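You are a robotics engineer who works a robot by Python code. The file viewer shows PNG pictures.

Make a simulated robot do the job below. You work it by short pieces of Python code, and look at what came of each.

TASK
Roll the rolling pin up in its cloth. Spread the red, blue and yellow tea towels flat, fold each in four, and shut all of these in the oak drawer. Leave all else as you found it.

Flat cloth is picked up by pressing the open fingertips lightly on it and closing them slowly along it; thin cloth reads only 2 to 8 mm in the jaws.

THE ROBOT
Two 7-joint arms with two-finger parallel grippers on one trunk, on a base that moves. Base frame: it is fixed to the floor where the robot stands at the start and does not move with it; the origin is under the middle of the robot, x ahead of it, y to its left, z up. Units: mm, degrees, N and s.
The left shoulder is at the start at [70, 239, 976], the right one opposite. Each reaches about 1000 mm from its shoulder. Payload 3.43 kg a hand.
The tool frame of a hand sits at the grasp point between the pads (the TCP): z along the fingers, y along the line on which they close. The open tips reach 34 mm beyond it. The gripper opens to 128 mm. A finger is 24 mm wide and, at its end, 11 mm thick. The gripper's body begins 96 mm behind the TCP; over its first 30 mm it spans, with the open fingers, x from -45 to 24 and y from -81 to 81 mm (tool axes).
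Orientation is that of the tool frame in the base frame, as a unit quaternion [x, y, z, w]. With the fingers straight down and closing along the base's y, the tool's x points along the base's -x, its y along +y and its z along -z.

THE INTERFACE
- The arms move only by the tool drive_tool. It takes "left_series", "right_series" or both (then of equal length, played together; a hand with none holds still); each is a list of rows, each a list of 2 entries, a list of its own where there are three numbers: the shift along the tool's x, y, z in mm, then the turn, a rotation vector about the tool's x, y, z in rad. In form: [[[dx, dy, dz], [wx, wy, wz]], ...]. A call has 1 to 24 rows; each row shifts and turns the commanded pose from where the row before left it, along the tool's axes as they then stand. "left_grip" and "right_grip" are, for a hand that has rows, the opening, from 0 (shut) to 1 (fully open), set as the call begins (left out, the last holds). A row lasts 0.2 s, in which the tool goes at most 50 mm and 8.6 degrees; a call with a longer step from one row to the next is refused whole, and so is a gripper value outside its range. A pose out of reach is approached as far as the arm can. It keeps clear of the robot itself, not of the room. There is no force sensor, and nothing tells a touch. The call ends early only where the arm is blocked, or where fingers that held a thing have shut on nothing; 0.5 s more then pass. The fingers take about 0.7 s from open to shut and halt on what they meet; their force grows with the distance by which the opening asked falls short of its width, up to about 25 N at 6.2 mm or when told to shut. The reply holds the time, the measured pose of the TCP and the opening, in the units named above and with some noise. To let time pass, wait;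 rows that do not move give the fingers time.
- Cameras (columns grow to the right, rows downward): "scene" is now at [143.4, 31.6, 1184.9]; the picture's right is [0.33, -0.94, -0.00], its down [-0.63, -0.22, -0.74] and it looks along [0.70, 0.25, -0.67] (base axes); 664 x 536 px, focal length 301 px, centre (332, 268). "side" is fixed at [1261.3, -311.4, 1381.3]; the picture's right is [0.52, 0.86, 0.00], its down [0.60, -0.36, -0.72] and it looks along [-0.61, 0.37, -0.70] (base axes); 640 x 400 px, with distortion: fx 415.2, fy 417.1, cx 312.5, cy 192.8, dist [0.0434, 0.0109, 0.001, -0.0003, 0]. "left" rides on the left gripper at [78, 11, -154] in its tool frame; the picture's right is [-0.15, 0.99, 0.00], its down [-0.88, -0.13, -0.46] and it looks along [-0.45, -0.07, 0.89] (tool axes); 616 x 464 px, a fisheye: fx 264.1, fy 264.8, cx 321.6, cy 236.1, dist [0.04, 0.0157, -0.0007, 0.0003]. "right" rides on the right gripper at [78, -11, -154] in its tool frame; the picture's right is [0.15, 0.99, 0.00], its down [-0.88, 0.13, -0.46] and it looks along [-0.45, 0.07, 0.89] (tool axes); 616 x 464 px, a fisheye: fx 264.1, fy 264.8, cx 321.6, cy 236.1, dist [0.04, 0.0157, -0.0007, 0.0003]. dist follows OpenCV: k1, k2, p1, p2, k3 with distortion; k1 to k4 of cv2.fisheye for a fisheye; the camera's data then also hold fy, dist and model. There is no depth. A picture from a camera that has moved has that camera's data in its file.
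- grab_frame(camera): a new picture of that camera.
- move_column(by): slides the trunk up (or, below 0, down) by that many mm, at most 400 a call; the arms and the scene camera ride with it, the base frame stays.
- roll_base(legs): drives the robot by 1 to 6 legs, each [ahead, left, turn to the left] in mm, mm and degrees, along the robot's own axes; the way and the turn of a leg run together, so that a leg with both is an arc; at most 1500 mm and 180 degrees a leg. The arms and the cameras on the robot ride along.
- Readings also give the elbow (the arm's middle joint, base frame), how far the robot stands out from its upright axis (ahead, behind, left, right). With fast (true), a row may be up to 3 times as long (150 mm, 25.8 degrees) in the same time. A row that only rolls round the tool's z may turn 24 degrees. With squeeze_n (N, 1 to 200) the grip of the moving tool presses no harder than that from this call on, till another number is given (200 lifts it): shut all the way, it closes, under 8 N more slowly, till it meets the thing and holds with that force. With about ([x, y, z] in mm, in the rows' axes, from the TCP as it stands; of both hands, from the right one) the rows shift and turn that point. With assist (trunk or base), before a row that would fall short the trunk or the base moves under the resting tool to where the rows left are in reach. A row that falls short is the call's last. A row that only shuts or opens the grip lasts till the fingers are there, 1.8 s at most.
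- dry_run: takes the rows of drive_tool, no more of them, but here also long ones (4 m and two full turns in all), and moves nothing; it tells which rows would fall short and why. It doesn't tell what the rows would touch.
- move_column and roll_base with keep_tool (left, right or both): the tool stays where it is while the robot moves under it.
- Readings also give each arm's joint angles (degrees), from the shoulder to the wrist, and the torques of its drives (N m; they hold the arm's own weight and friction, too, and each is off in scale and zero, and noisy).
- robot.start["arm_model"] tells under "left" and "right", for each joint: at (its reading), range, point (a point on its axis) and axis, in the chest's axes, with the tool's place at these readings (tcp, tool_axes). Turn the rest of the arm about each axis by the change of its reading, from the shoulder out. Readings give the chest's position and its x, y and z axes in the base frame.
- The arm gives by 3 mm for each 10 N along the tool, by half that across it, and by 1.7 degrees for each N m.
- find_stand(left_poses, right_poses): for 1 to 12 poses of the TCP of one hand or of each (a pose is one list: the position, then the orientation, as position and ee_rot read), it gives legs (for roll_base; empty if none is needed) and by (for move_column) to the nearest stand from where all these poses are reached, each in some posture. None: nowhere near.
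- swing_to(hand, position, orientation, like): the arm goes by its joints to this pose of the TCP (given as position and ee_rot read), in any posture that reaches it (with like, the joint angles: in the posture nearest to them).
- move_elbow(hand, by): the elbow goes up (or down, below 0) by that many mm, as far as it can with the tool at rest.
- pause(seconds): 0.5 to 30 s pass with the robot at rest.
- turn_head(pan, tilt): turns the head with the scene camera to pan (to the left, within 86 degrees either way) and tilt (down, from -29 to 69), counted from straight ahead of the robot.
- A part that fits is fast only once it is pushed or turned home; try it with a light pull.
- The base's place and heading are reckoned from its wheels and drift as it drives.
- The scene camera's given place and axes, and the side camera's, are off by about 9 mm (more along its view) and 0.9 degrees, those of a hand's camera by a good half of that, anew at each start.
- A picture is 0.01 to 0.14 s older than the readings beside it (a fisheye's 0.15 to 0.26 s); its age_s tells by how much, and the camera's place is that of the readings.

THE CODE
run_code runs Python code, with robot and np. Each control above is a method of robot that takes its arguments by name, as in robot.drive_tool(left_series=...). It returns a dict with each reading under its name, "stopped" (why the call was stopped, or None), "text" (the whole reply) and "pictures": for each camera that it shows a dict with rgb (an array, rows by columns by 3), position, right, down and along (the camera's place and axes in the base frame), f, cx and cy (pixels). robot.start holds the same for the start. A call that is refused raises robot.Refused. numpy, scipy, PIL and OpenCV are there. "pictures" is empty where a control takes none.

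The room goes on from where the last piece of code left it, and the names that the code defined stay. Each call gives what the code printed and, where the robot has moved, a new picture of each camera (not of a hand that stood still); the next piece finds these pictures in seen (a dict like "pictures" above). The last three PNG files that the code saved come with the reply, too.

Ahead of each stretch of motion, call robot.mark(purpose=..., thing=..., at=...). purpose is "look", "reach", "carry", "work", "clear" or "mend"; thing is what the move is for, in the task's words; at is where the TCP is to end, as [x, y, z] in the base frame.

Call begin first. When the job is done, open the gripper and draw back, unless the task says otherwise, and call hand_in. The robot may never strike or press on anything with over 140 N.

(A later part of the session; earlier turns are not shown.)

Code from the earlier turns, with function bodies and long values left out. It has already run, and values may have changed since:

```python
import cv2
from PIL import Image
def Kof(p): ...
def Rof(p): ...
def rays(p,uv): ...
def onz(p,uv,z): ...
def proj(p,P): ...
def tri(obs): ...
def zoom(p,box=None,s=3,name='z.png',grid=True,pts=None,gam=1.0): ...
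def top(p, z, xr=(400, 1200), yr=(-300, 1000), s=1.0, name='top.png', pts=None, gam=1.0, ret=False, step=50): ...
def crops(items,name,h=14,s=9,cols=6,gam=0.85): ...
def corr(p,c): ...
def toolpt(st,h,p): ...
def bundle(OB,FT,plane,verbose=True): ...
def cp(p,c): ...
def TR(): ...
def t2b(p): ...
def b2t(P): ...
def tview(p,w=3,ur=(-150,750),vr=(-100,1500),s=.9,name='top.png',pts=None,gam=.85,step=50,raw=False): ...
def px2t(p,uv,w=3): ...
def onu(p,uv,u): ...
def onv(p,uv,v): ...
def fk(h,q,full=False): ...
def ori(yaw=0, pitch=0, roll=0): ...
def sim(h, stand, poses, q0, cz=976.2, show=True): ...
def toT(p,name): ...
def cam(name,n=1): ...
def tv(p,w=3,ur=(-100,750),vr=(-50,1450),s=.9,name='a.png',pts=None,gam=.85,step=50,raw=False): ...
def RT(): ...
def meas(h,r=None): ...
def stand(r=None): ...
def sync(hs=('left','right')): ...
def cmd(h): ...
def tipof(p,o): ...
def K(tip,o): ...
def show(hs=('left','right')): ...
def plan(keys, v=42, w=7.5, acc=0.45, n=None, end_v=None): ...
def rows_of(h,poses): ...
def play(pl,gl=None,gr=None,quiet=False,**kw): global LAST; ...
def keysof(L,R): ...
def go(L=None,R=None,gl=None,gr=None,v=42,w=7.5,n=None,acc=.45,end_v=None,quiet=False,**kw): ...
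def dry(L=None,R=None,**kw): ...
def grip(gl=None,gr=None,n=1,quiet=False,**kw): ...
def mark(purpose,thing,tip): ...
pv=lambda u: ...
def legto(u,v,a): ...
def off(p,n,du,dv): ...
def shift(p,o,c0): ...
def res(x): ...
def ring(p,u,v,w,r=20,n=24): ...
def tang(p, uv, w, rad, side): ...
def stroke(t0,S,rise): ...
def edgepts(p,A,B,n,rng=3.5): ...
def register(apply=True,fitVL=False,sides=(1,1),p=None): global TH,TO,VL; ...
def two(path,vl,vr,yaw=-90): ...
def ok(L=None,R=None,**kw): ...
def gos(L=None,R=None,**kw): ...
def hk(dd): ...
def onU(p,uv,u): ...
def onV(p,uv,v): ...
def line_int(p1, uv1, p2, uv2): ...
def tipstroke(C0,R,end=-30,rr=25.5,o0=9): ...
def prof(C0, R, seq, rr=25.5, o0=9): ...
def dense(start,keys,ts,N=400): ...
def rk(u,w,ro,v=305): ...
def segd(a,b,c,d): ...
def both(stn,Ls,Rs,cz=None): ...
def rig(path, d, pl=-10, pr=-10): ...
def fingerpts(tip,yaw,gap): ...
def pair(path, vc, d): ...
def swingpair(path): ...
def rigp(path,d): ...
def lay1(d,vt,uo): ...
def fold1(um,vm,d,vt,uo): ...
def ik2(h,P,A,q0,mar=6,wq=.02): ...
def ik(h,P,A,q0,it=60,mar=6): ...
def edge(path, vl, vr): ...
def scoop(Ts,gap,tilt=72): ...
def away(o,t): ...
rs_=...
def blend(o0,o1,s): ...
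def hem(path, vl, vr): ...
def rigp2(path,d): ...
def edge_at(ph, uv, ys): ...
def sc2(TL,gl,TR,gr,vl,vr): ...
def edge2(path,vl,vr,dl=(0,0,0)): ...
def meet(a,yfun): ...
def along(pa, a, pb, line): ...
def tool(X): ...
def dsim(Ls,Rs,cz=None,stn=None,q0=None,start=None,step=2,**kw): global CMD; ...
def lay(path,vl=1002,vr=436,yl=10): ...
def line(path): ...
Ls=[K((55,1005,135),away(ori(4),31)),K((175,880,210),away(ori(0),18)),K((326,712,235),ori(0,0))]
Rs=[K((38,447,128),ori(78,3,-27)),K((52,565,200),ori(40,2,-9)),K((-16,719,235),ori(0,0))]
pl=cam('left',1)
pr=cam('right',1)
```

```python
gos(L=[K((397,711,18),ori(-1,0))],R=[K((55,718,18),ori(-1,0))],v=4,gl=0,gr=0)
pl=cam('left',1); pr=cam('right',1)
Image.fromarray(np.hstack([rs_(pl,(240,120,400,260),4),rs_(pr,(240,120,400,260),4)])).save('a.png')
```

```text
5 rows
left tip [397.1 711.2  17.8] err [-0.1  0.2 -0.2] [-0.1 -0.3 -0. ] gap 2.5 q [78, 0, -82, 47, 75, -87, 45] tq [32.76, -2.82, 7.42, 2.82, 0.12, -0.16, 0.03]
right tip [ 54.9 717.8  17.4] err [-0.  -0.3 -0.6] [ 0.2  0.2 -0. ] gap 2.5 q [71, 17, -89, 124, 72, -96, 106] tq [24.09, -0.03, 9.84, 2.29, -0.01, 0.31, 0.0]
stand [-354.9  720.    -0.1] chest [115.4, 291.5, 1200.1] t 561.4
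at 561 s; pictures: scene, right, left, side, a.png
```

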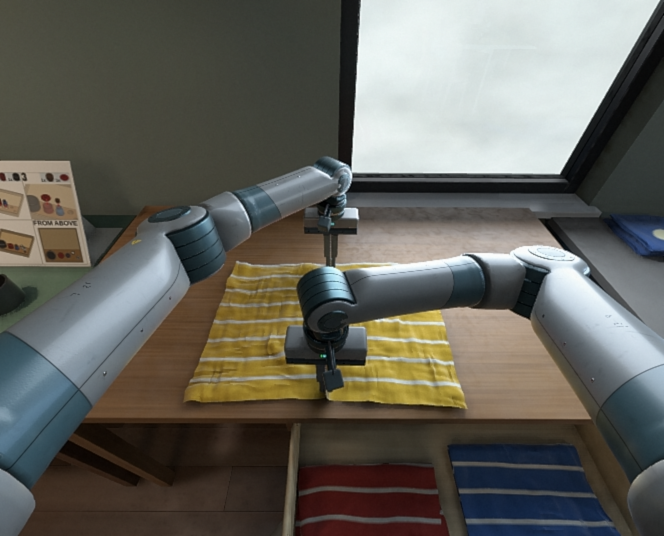

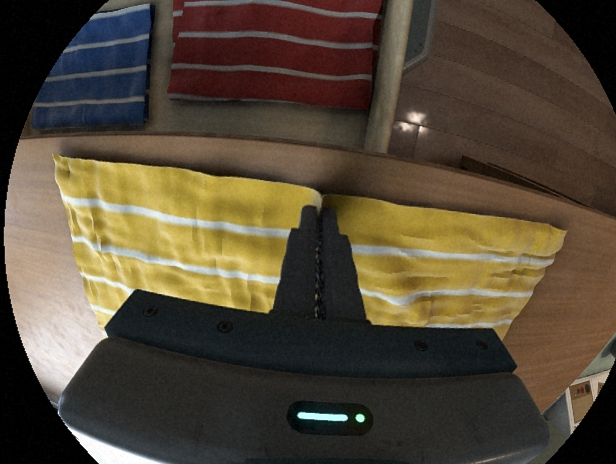

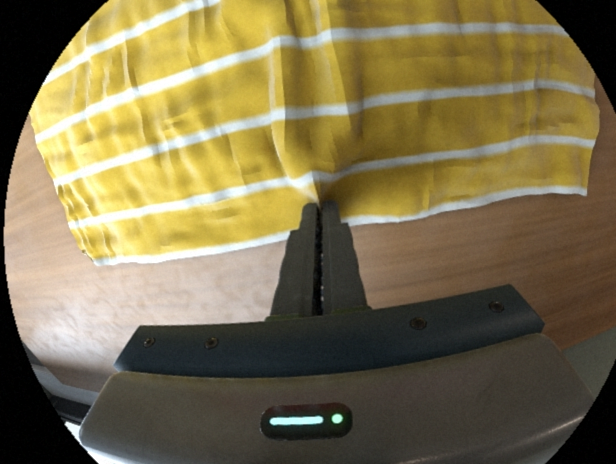

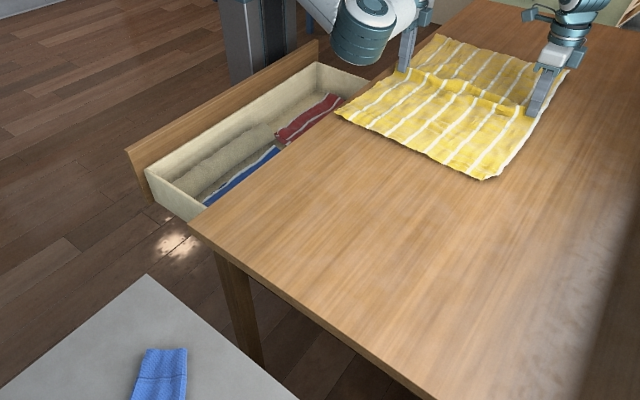

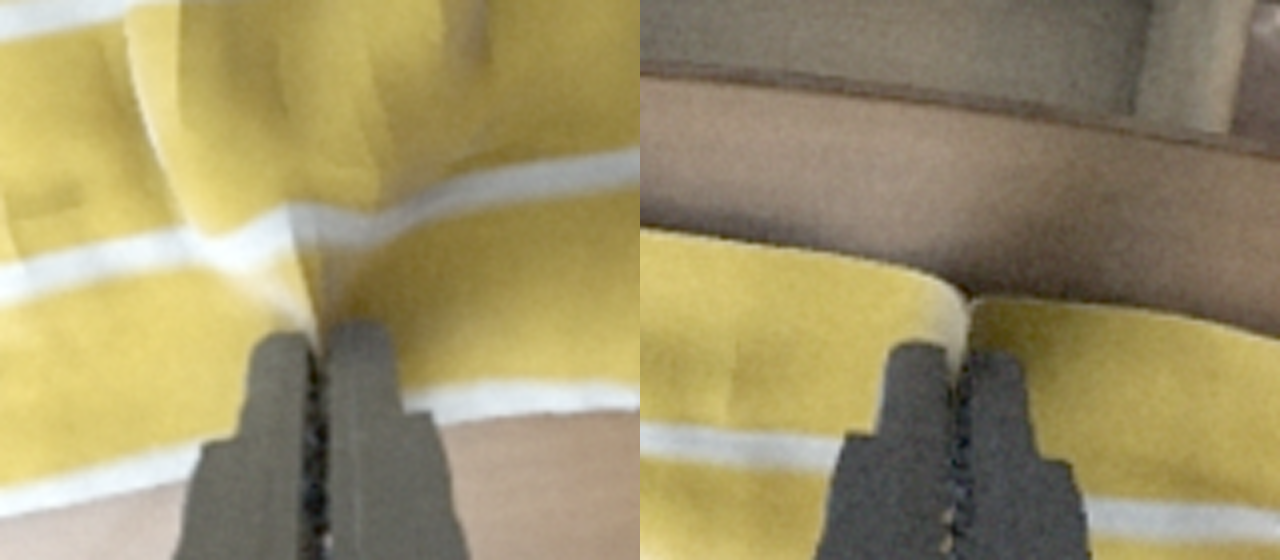

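```python
kl=line([(53,397,700,130,3,1,-4),(35,380,625,275,12,5,-11),(8,353,510,316,23,8,-18),(-13,332,432,302,28,8,-21)])
gos(**kl,v=38,gl=0,gr=0,acc=.35,end_v=.25)
LAST=robot.pause(seconds=1.0); sync()
ps=cam('scene',1); pd=cam('side',1)
zoom(pd,(270,0,560,200),4,'a.png')
```

```text
16 rows
left tip [331.7 431.8 301.2] err [-0.3 -0.1 -0.8] [-0.1 -0.1 -0.1] gap 2.5 q [93, -12, -68, 54, 84, -80, 67] tq [30.73, -0.19, 8.47, 2.94, 0.09, 0.54, 0.14]
right tip [-12.8 432.2 301.2] err [ 0.1  0.3 -0.8] [-0.   0.   0.3] gap 2.5 q [128, 39, -114, 130, 131, -104, 86] tq [19.87, -4.37, 8.15, -3.39, 0.23, -0.28, 0.03]
stand [-354.9  720.    -0.1] chest [115.5, 289.7, 1198.9] t 565.8
at 567 s; pictures: scene, right, left, side, a.png
```

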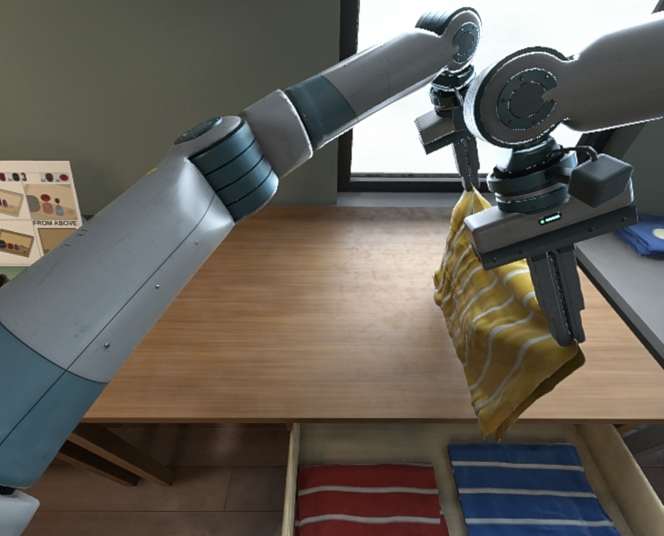

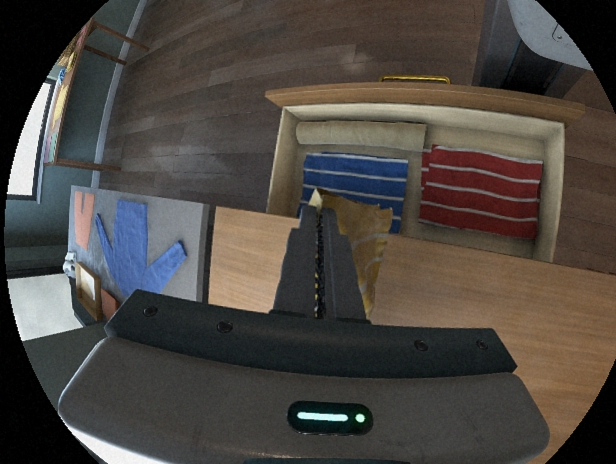

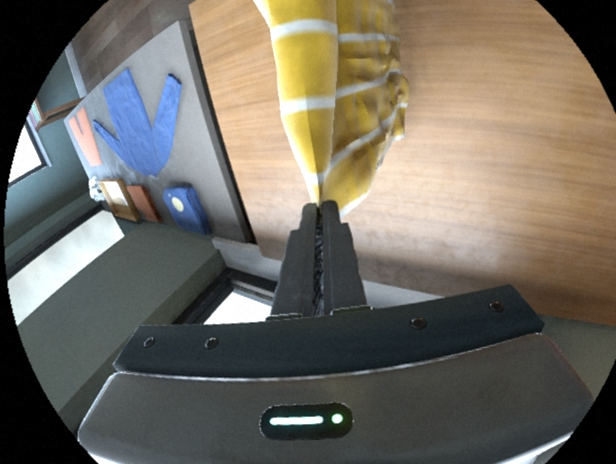

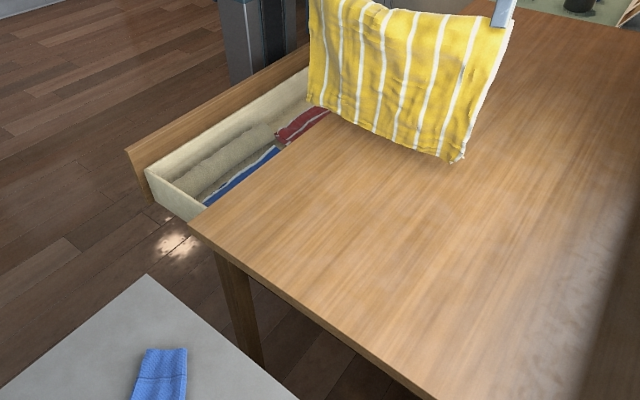

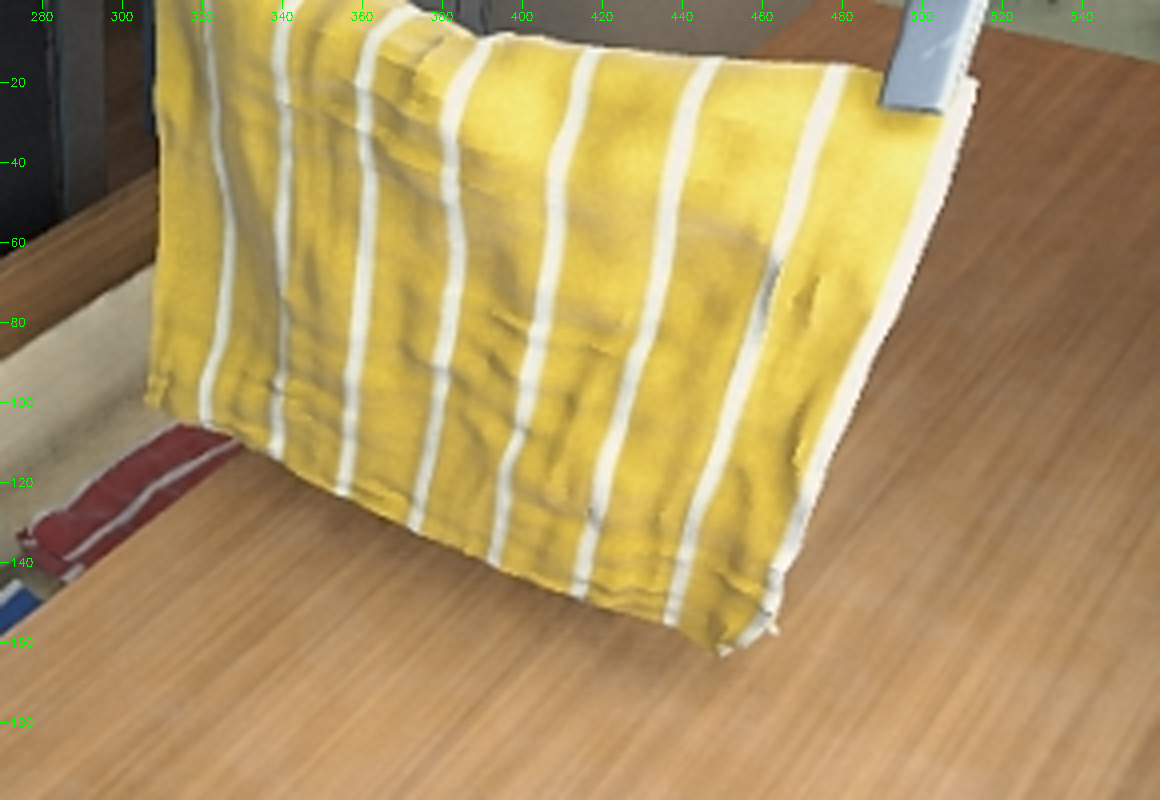

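```python
ps=cam('scene',1); pd=cam('side',1); pr=cam('right',1)
zoom(ps,(455,380,535,450),9,'a.png',gam=.7); zoom(pr,(340,180,410,250),9,'b.png',gam=.7)
print(tri([(ps,(499,441)),(pd,(306,101))]),tri([(ps,(486,437)),(pr,(393,209))]),tri([(ps,(437,302)),(pd,(450,163))]))
```

```text
(array([-47. , 419.8,  31.2]), array([0.4, 0.4])) (array([-43.8, 447.2,  44.4]), array([1.8, 1.8])) (array([303.5, 441.6,  -3.6]), array([18.4, 18.4]))
at 567 s; pictures: a.png, b.png
```

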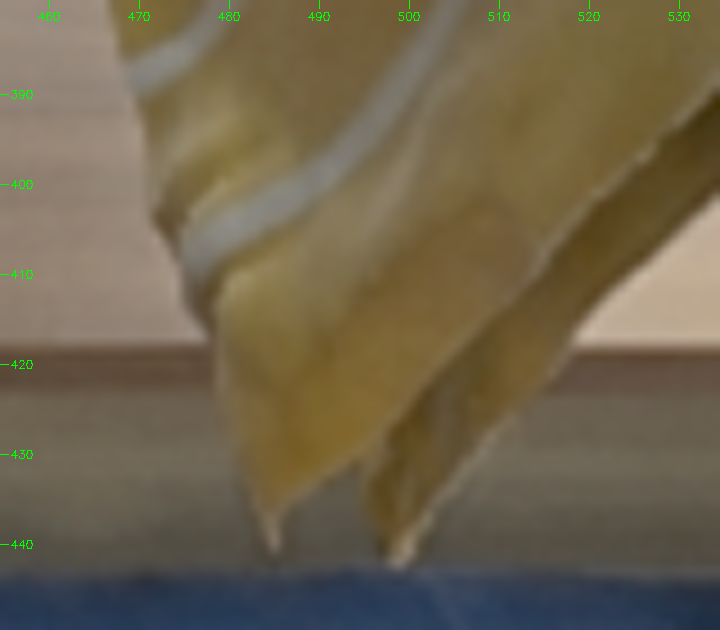

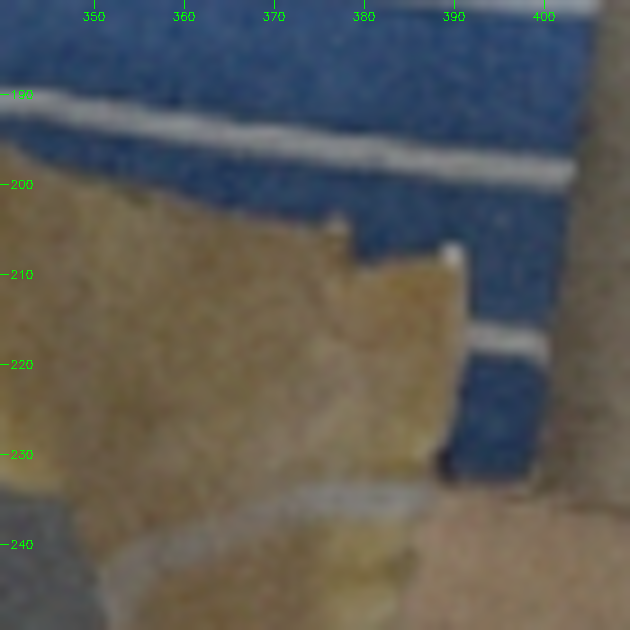

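```python
kl=line([(-4,341,442,276,28,8,-21),(-4,341,507,256,28,7,-19),(-7,338,624,136,27,4,-10),(-11,334,748,15,27,1,0)])
gos(**kl,v=32,gl=0,gr=0,acc=.35,end_v=.25)
ps=cam('scene',2); pd=cam('side',2)
tv(pd,5,(-80,420),(400,830),2,'a.png')
tv(ps,5,(-80,420),(400,830),2,'b.png')
```

```text
17 rows
left tip [333.7 748.2  16.1] err [-0.2  0.2  1.1] [-0.   0.2 -0.1] gap 2.5 q [66, 25, -71, 79, 84, -73, 48] tq [29.47, 0.22, 9.89, 4.92, 0.36, 0.5, 0.18]
right tip [-10.2 747.3  14.3] err [ 0.8 -0.6 -0.8] [-0.1 -0.1 -0.2] gap 2.5 q [95, -14, -118, 110, 99, -84, 120] tq [22.33, 1.99, 8.69, 0.0, 0.16, -0.1, -0.07]
stand [-354.9  720.    -0.1] chest [114.5, 292.8, 1200.1] t 571.6
at 572 s; pictures: scene, right, left, side, a.png, b.png
```

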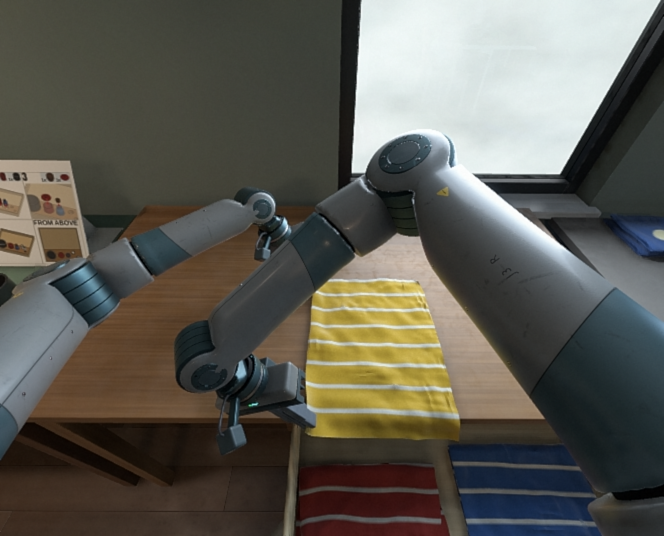

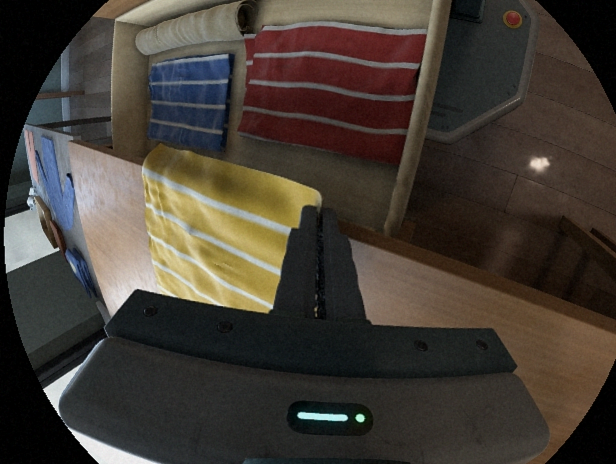

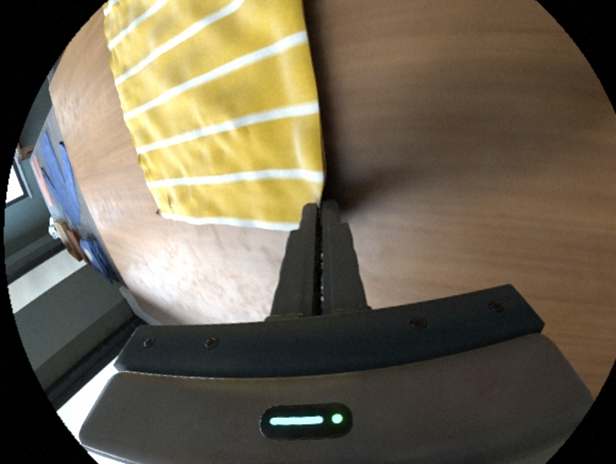

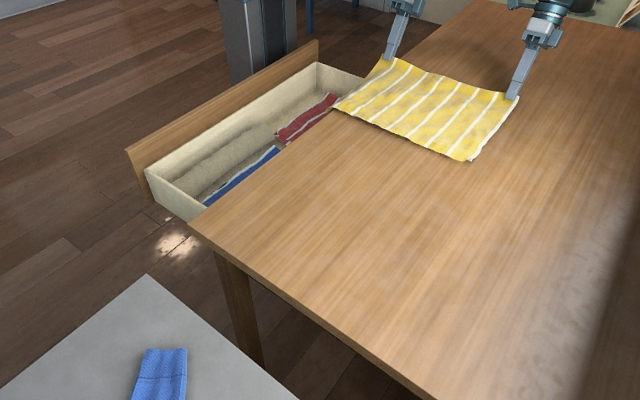

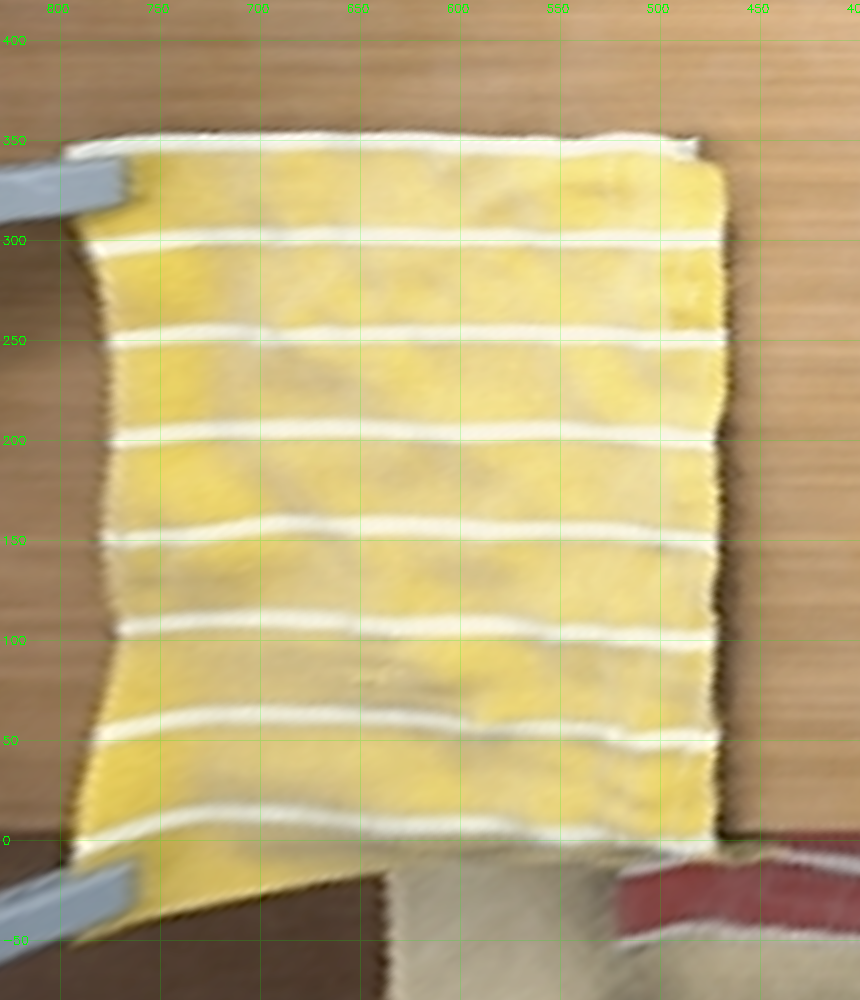

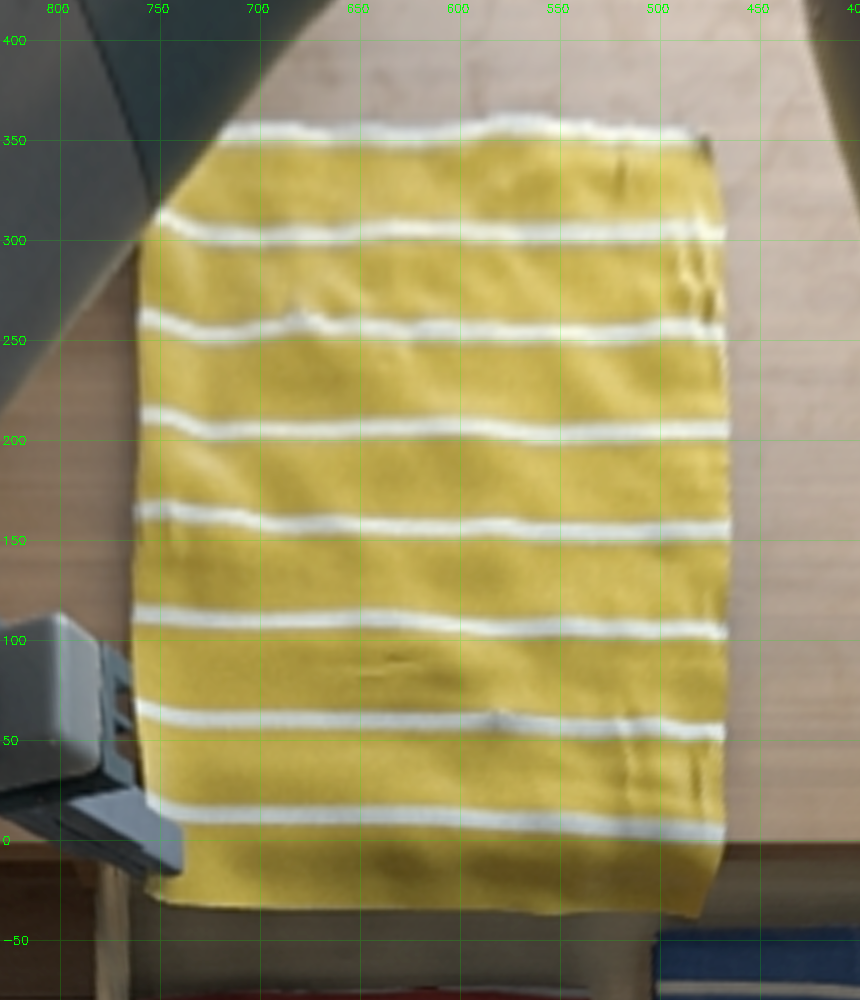

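```python
mark('clear','yellow tea towel',(-11,790,80))
grip(gl=20,gr=20,squeeze_n=200,quiet=True)
kl=line([(-11,334,766,24,27,1,0),(-9,334,786,55,24,2,0)])
Ls=kl['L']+[K((320,800,110),blend(kl['L'][1][1],ori(-90,0,40),.35)),K((270,835,150),ori(-75,0,35))]
Rs=kl['R']+[K((50,745,120),blend(kl['R'][1][1],ori(90,0,-40),.35)),K((215,610,150),ori(75,0,-35))]
q1,s1=dsim(Ls,Rs,v=40,step=2)
```

```text
0 [334. 763.  22.] [ 66.  26. -70.  79.  85. -73.  47.] 0 | [-11. 763.  22.] [  95.  -15. -117.  108.  100.  -85.  118.] 0 sep 345 d 235
2 [333. 789.  68.] [ 71.  28. -72.  84.  84. -78.  47.] 0 | [ -4. 784.  70.] [  99.  -15. -111.  109.  102.  -87.  115.] 0 sep 337 d 241
4 [328. 794.  92.] [ 75.  28. -74.  89.  80. -82.  42.] 0 | [ 17. 770.  99.] [ 103.  -14. -110.  113.  100.  -90.  106.] 0 sep 313 d 251
6 [322. 799. 107.] [ 78.  28. -77.  94.  76. -85.  36.] 0 | [ 44. 750. 117.] [ 106.  -12. -110.  118.   95.  -91.   97.] 0 sep 282 d 255
8 [313. 806. 120.] [ 81.  28. -81.  99.  72. -88.  31.] 0 | [ 74. 727. 129.] [ 109.   -8. -112.  122.   89.  -90.   87.] 0 sep 252 d 243
10 [303. 814. 132.] [ 84.  28. -85. 105.  67. -91.  27.] 0 | [111. 697. 139.] [ 111.   -1. -114.  126.   82.  -88.   75.] 0 sep 224 d 208
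12 [289. 824. 142.] [ 87.  28. -89. 112.  61. -94.  22.] 0 | [156. 660. 146.] [ 113.    7. -119.  130.   73.  -84.   61.] 0 sep 211 d 162
14 [274. 833. 149.] [ 89.  28. -93. 120.  55. -97.  18.] 0 | [203. 620. 150.] [ 115.   16. -124.  130.   64.  -78.   46.] 0 sep 224 d 149
15 [270. 835. 150.] [ 89.  28. -95. 122.  54. -97.  18.] 0 | [215. 610. 150.] [ 115.   18. -125.  130.   62.  -76.   42.] 0 sep 232 d 155
at 572 s; pictures: scene, right, left, side
```

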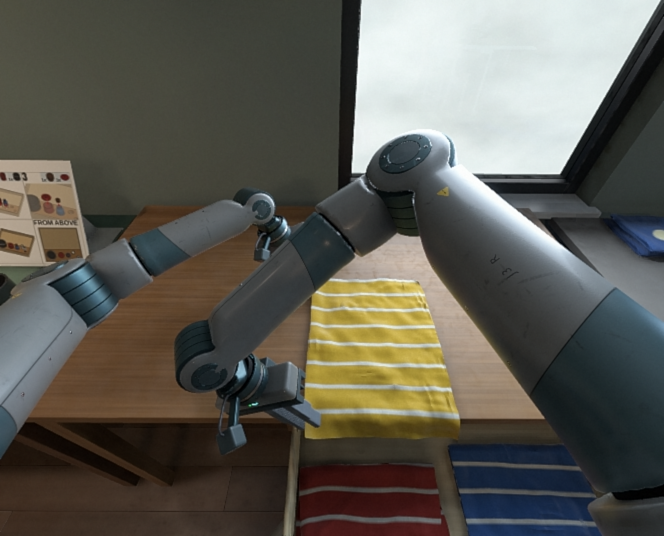

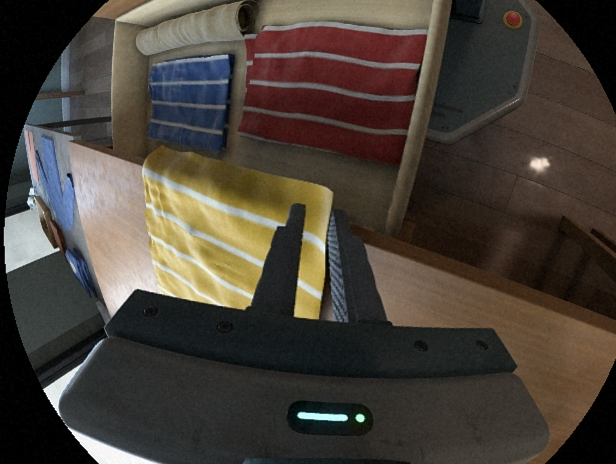

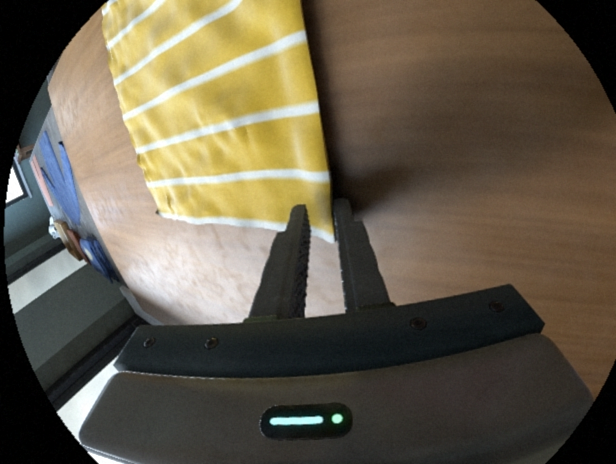

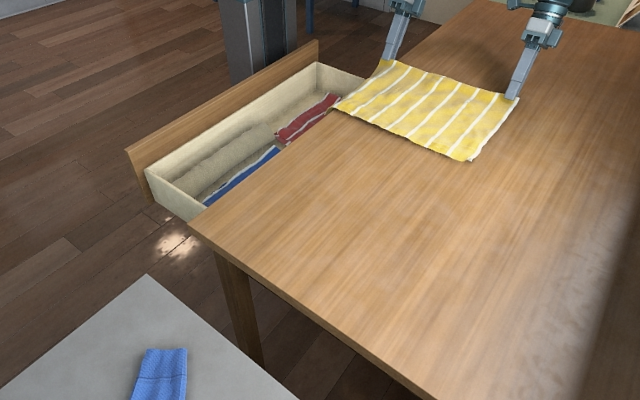

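```python
Ls=kl['L']+[K((322,815,110),blend(kl['L'][1][1],ori(-90,0,35),.35)),K((272,848,140),ori(-90,0,35))]
Rs=kl['R']+[K((50,700,125),blend(kl['R'][1][1],ori(90,0,-35),.35)),K((250,598,140),ori(90,0,-35))]
q1,s1=dsim(Ls,Rs,v=42,step=3)
gos(L=Ls,R=Rs,v=42,acc=.35,quiet=True)
LAST=robot.roll_base(legs=[legto(-728,620,0)]); sync(); show()
register(sides=(1,1)); print(stand())
ps=cam('scene',3); pd=cam('side',3); pl=cam('left',2); pr=cam('right',2)
tv(pd,5,(-80,420),(400,830),2,'a.png')
tv(ps,5,(-80,420),(400,830),2,'b.png')
```

```text
0 [334. 764.  23.] [ 66.  26. -70.  79.  85. -73.  47.] 0 | [-11. 764.  23.] [  95.  -15. -117.  108.  100.  -85.  118.] 0 sep 345 d 235
3 [331. 801.  85.] [ 73.  29. -73.  86.  83. -81.  42.] 0 | [  8. 763.  93.] [ 102.  -13. -110.  114.  101.  -89.  109.] 0 sep 326 d 260
6 [322. 815. 110.] [ 78.  30. -77.  94.  77. -85.  32.] 0 | [ 49. 701. 125.] [ 107.   -4. -111.  125.   93.  -90.   95.] 0 sep 296 d 287
9 [311. 828. 123.] [ 81.  31. -81. 103.  70. -87.  21.] 0 | [100. 661. 132.] [ 110.    3. -115.  132.   80.  -88.   77.] 0 sep 269 d 262
12 [295. 840. 133.] [ 84.  33. -86. 113.  62. -88.  12.] 0 | [164. 627. 138.] [ 113.   14. -122.  134.   66.  -80.   55.] 0 sep 249 d 226
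15 [275. 847. 139.] [ 86.  36. -92. 123.  52. -88.   2.] 0 | [238. 601. 140.] [ 115.   23. -129.  130.   54.  -66.   30.] 0 sep 249 d 242
16 [272. 848. 140.] [ 86.  36. -93. 125.  50. -88.   1.] 0 | [250. 598. 140.] [ 116.   25. -130.  128.   53.  -63.   26.] 0 sep 251 d 251
left tip [-104.3  748.7  140.7] err [0. 0. 0.] [0. 0. 0.] gap 19.6 q [87, 36, -93, 126, 50, -88, 1] tq [24.4, -1.21, 9.44, 2.12, -0.53, -0.08, 0.11]
right tip [-125.5  498.5  139.5] err [0. 0. 0.] [0. 0. 0.] gap 19.6 q [114, 27, -127, 129, 53, -66, 24] tq [24.24, -0.73, 8.27, -1.22, -0.72, 0.01, 0.06]
stand [-733.3  619.9   -0. ] chest [-196.6, 58.8, 1200.3] t 581.0
reg du,dv,dth,dVL [-1.74, -1.09, -0.06, 0.0] n 52 12 17 inl 40 12 8
[-735.1  619.8   -0.1]
at 581 s; pictures: scene, right, left, side, a.png, b.png
```

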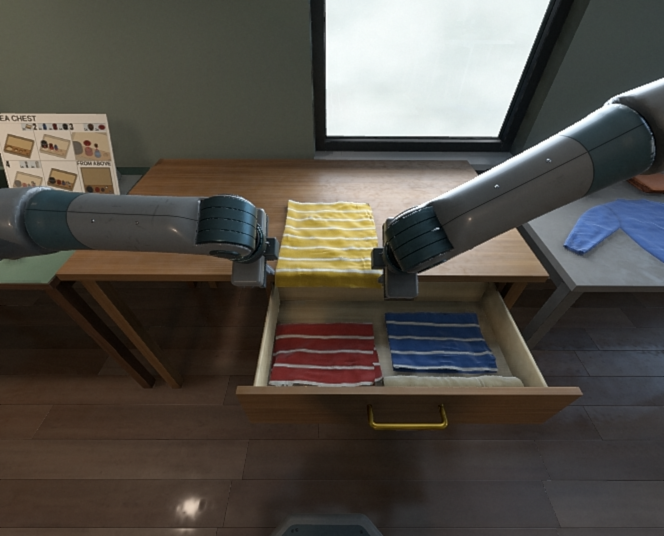

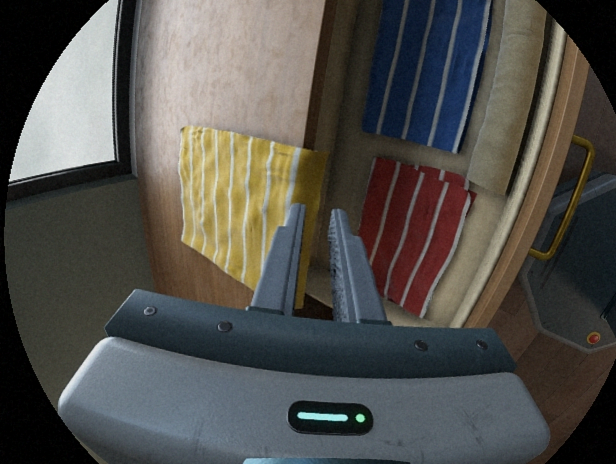

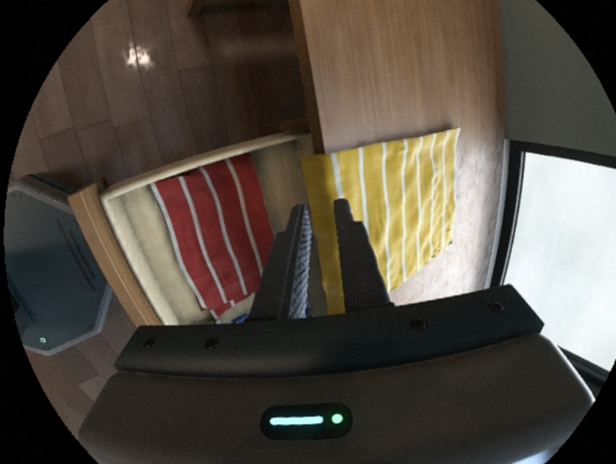

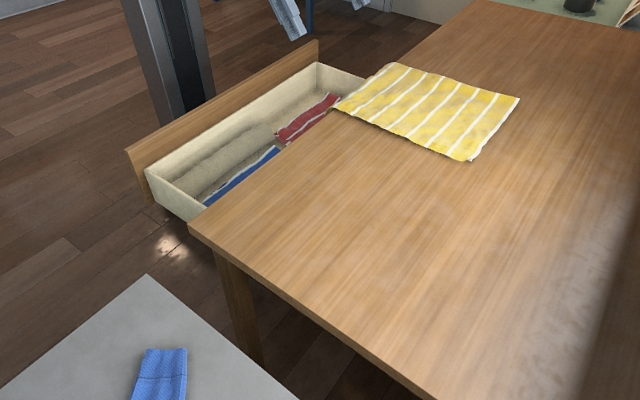

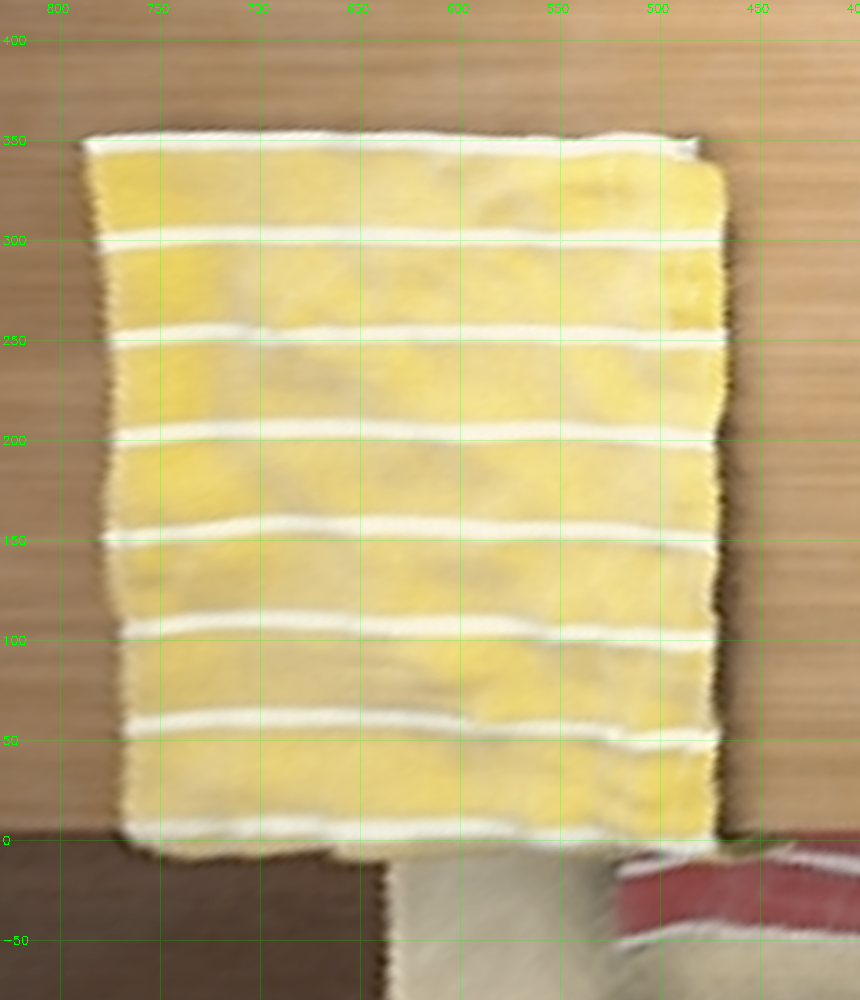

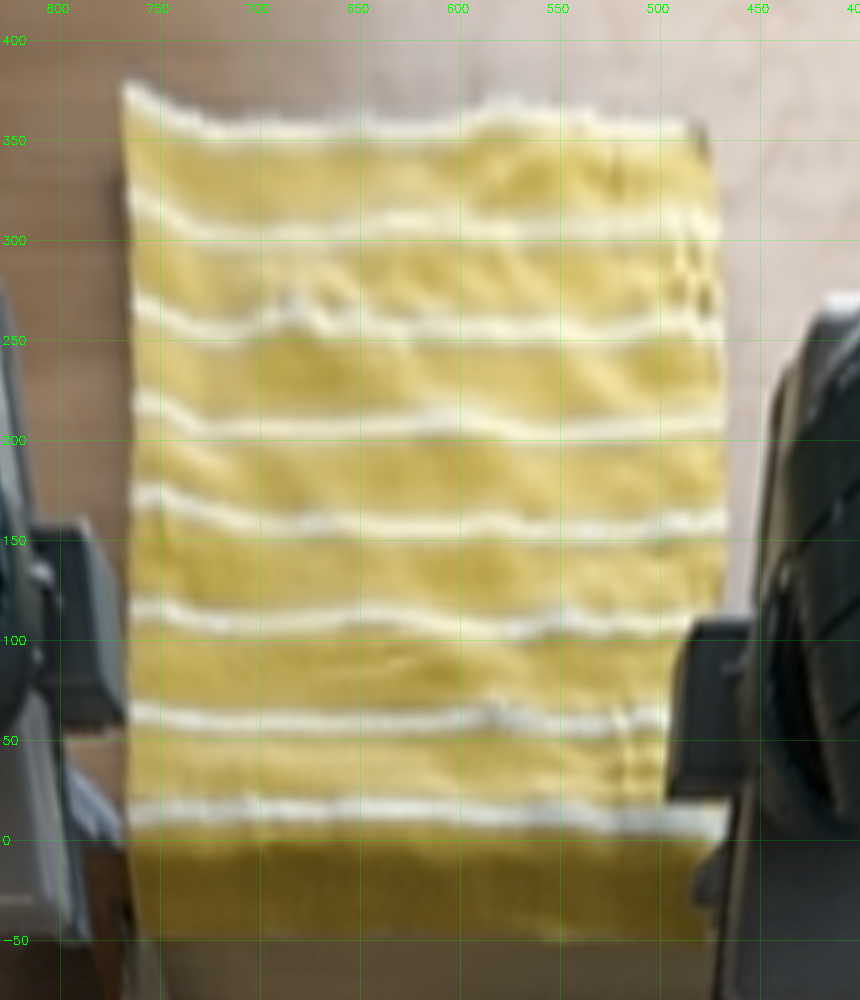

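```python
VLy,VRy=745,503
mark('reach','yellow tea towel',(-4,VLy,7))
k=edge([(-85,60,56),(-55,-6,72)],VLy,VRy)
gos(**k,gl=70,gr=70,v=42,squeeze_n=200)
pl=cam('left',3); pr=cam('right',3); ps=cam('scene',3); pd=cam('side',3)
def prof(p,v,name,s=7,ur=(-90,50),wr=(-70,50)):
    us=ur[0]+(np.arange(int((ur[1]-ur[0])*s))+.5)/s; ws=wr[1]-(np.arange(int((wr[1]-wr[0])*s))+.5)/s
    U,W=np.meshgrid(us,ws); uv=proj(p,np.c_[U.ravel(),np.full(U.size,v),W.ravel()]).reshape(U.shape+(2,)).astype(np.float32)
    c=cv2.remap(np.ascontiguousarray(p['rgb']),uv[...,0],uv[...,1],cv2.INTER_CUBIC); c=(255*(c/255.)**.7).astype(np.uint8); o=c.copy()
    for x in range(ur[0],ur[1],10): q=int((x-ur[0])*s); cv2.line(o,(q,0),(q,c.shape[0]),(0,255,0),1)
    for y in range(wr[0],wr[1],10): r=int((wr[1]-y)*s); cv2.line(o,(0,r),(c.shape[1],r),(0,255,0),1)
    c=cv2.addWeighted(c,.8,o,.2,0)
    for x in range(ur[0],ur[1],10): cv2.putText(c,str(x),(int((x-ur[0])*s)-8,12),0,.38,(0,255,0),1)
    for y in range(wr[0],wr[1],10): cv2.putText(c,str(y),(2,int((wr[1]-y)*s)+4),0,.38,(0,255,0),1)
    if name: Image.fromarray(c).save(name)
    return c
prof(pl,763,'a.png'); prof(pr,468,'b.png')
```

```text
7 rows
left tip [-55.4 746.   -5.5] err [-0.4  0.9  0.5] [-0.   0.1  0.1] gap 69.7 q [64, 31, -112, 112, -19, -86, 21] tq [22.81, 1.02, 8.18, 5.54, -1.02, -0.27, 0.11]
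right tip [-55.7 502.9  -5.8] err [-0.7  0.   0.2] [-0.3  0.1 -0.1] gap 70.0 q [73, 25, -124, 112, -14, -90, 31] tq [24.35, 1.73, 8.35, 2.46, -1.09, -0.24, -0.01]
stand [-735.1  619.8   -0.1] chest [-197.0, 58.5, 1199.6] t 583.6
at 584 s; pictures: scene, right, left, side, a.png, b.png
```

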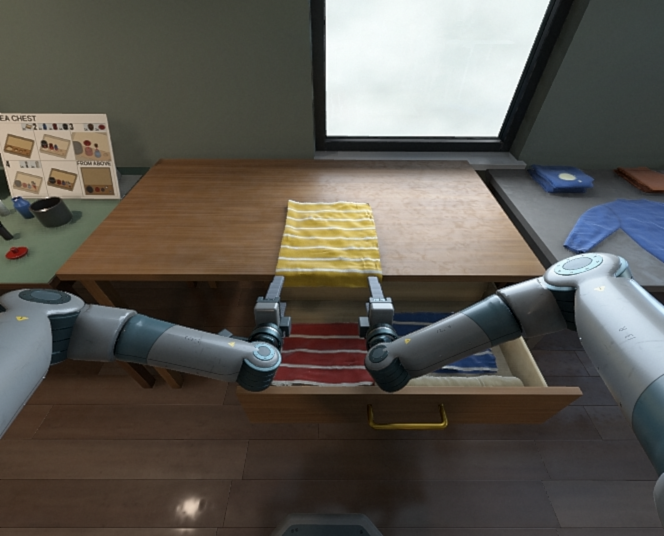

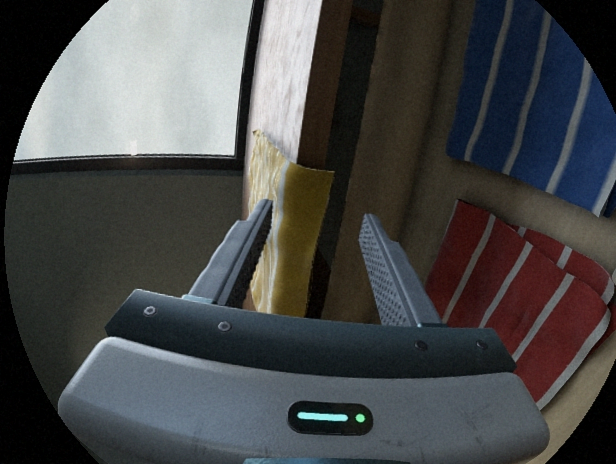

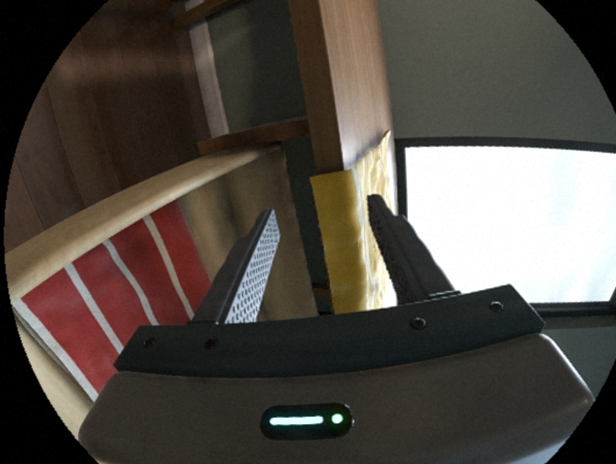

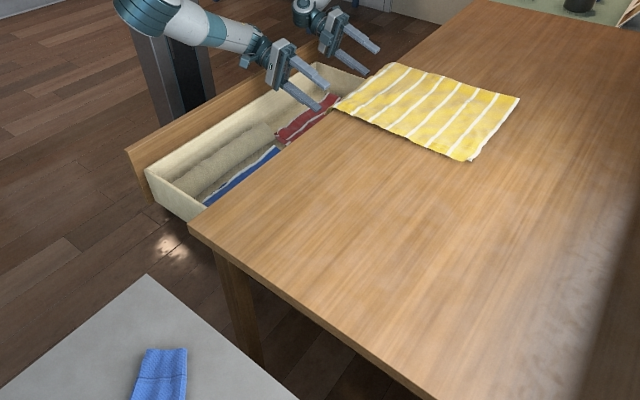

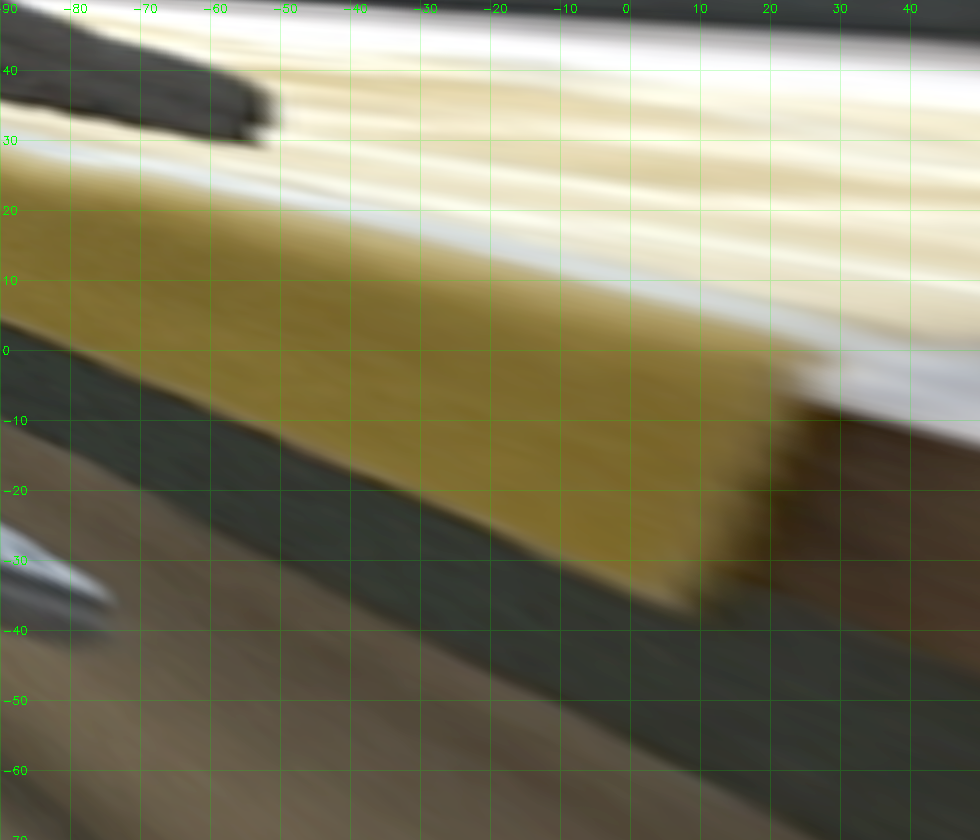

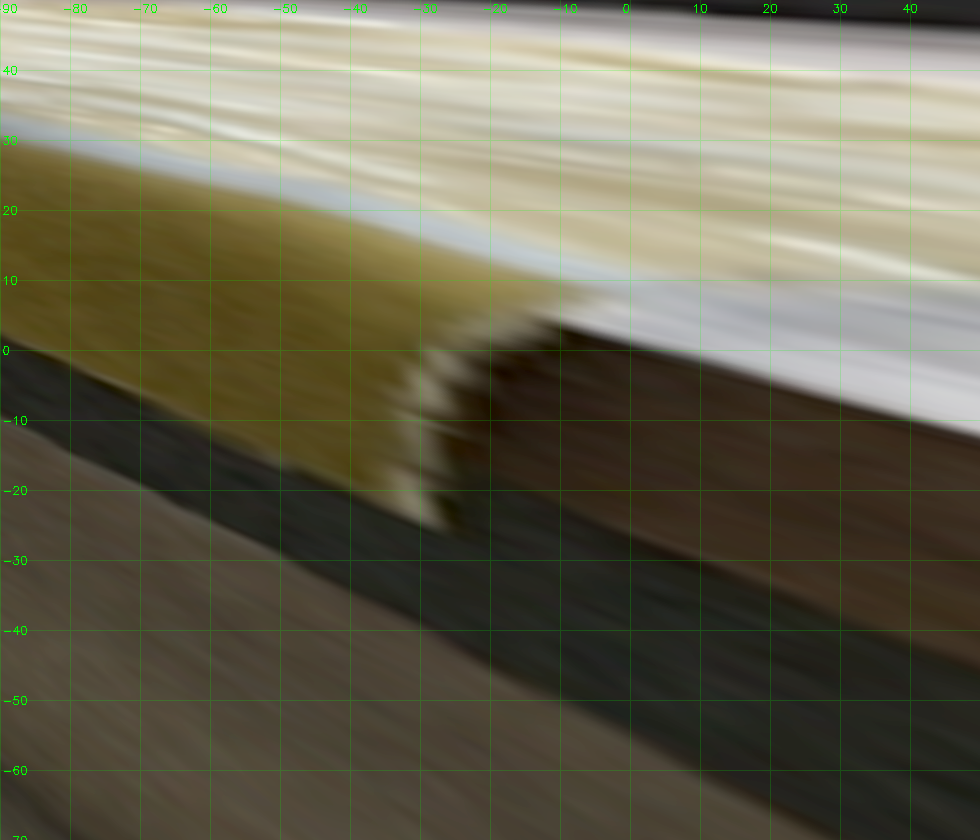

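```python
VLy,VRy=748,505
k=edge(scoop([(-35,-42),(0,-42),(-3,-30),(-9,-18),(-13,-6)],70),VLy,VRy)
gos(**k,v=14,acc=.5)
pl=cam('left',2); pr=cam('right',2)
Image.fromarray(np.hstack([rs_(pl,(240,130,400,290),4),rs_(pr,(240,130,400,290),4)])).save('a.png')
```

```text
9 rows
left tip [ -1.9 748.9  26.9] err [ 0.3  0.8 -0.4] [-0.   0.1  0.1] gap 70.0 q [68, 31, -109, 108, -14, -80, 19] tq [25.15, 1.23, 9.27, 4.64, -1.02, -0.57, 0.07]
right tip [ -2.4 504.4  28. ] err [-0.1 -0.5  0.8] [-0.3  0.2 -0.1] gap 70.0 q [77, 25, -122, 108, -9, -83, 30] tq [25.88, 1.61, 8.94, 1.53, -1.28, -0.38, 0.01]
stand [-735.1  619.8   -0.1] chest [-196.7, 58.6, 1199.6] t 585.9
at 586 s; pictures: scene, right, left, side, a.png
```

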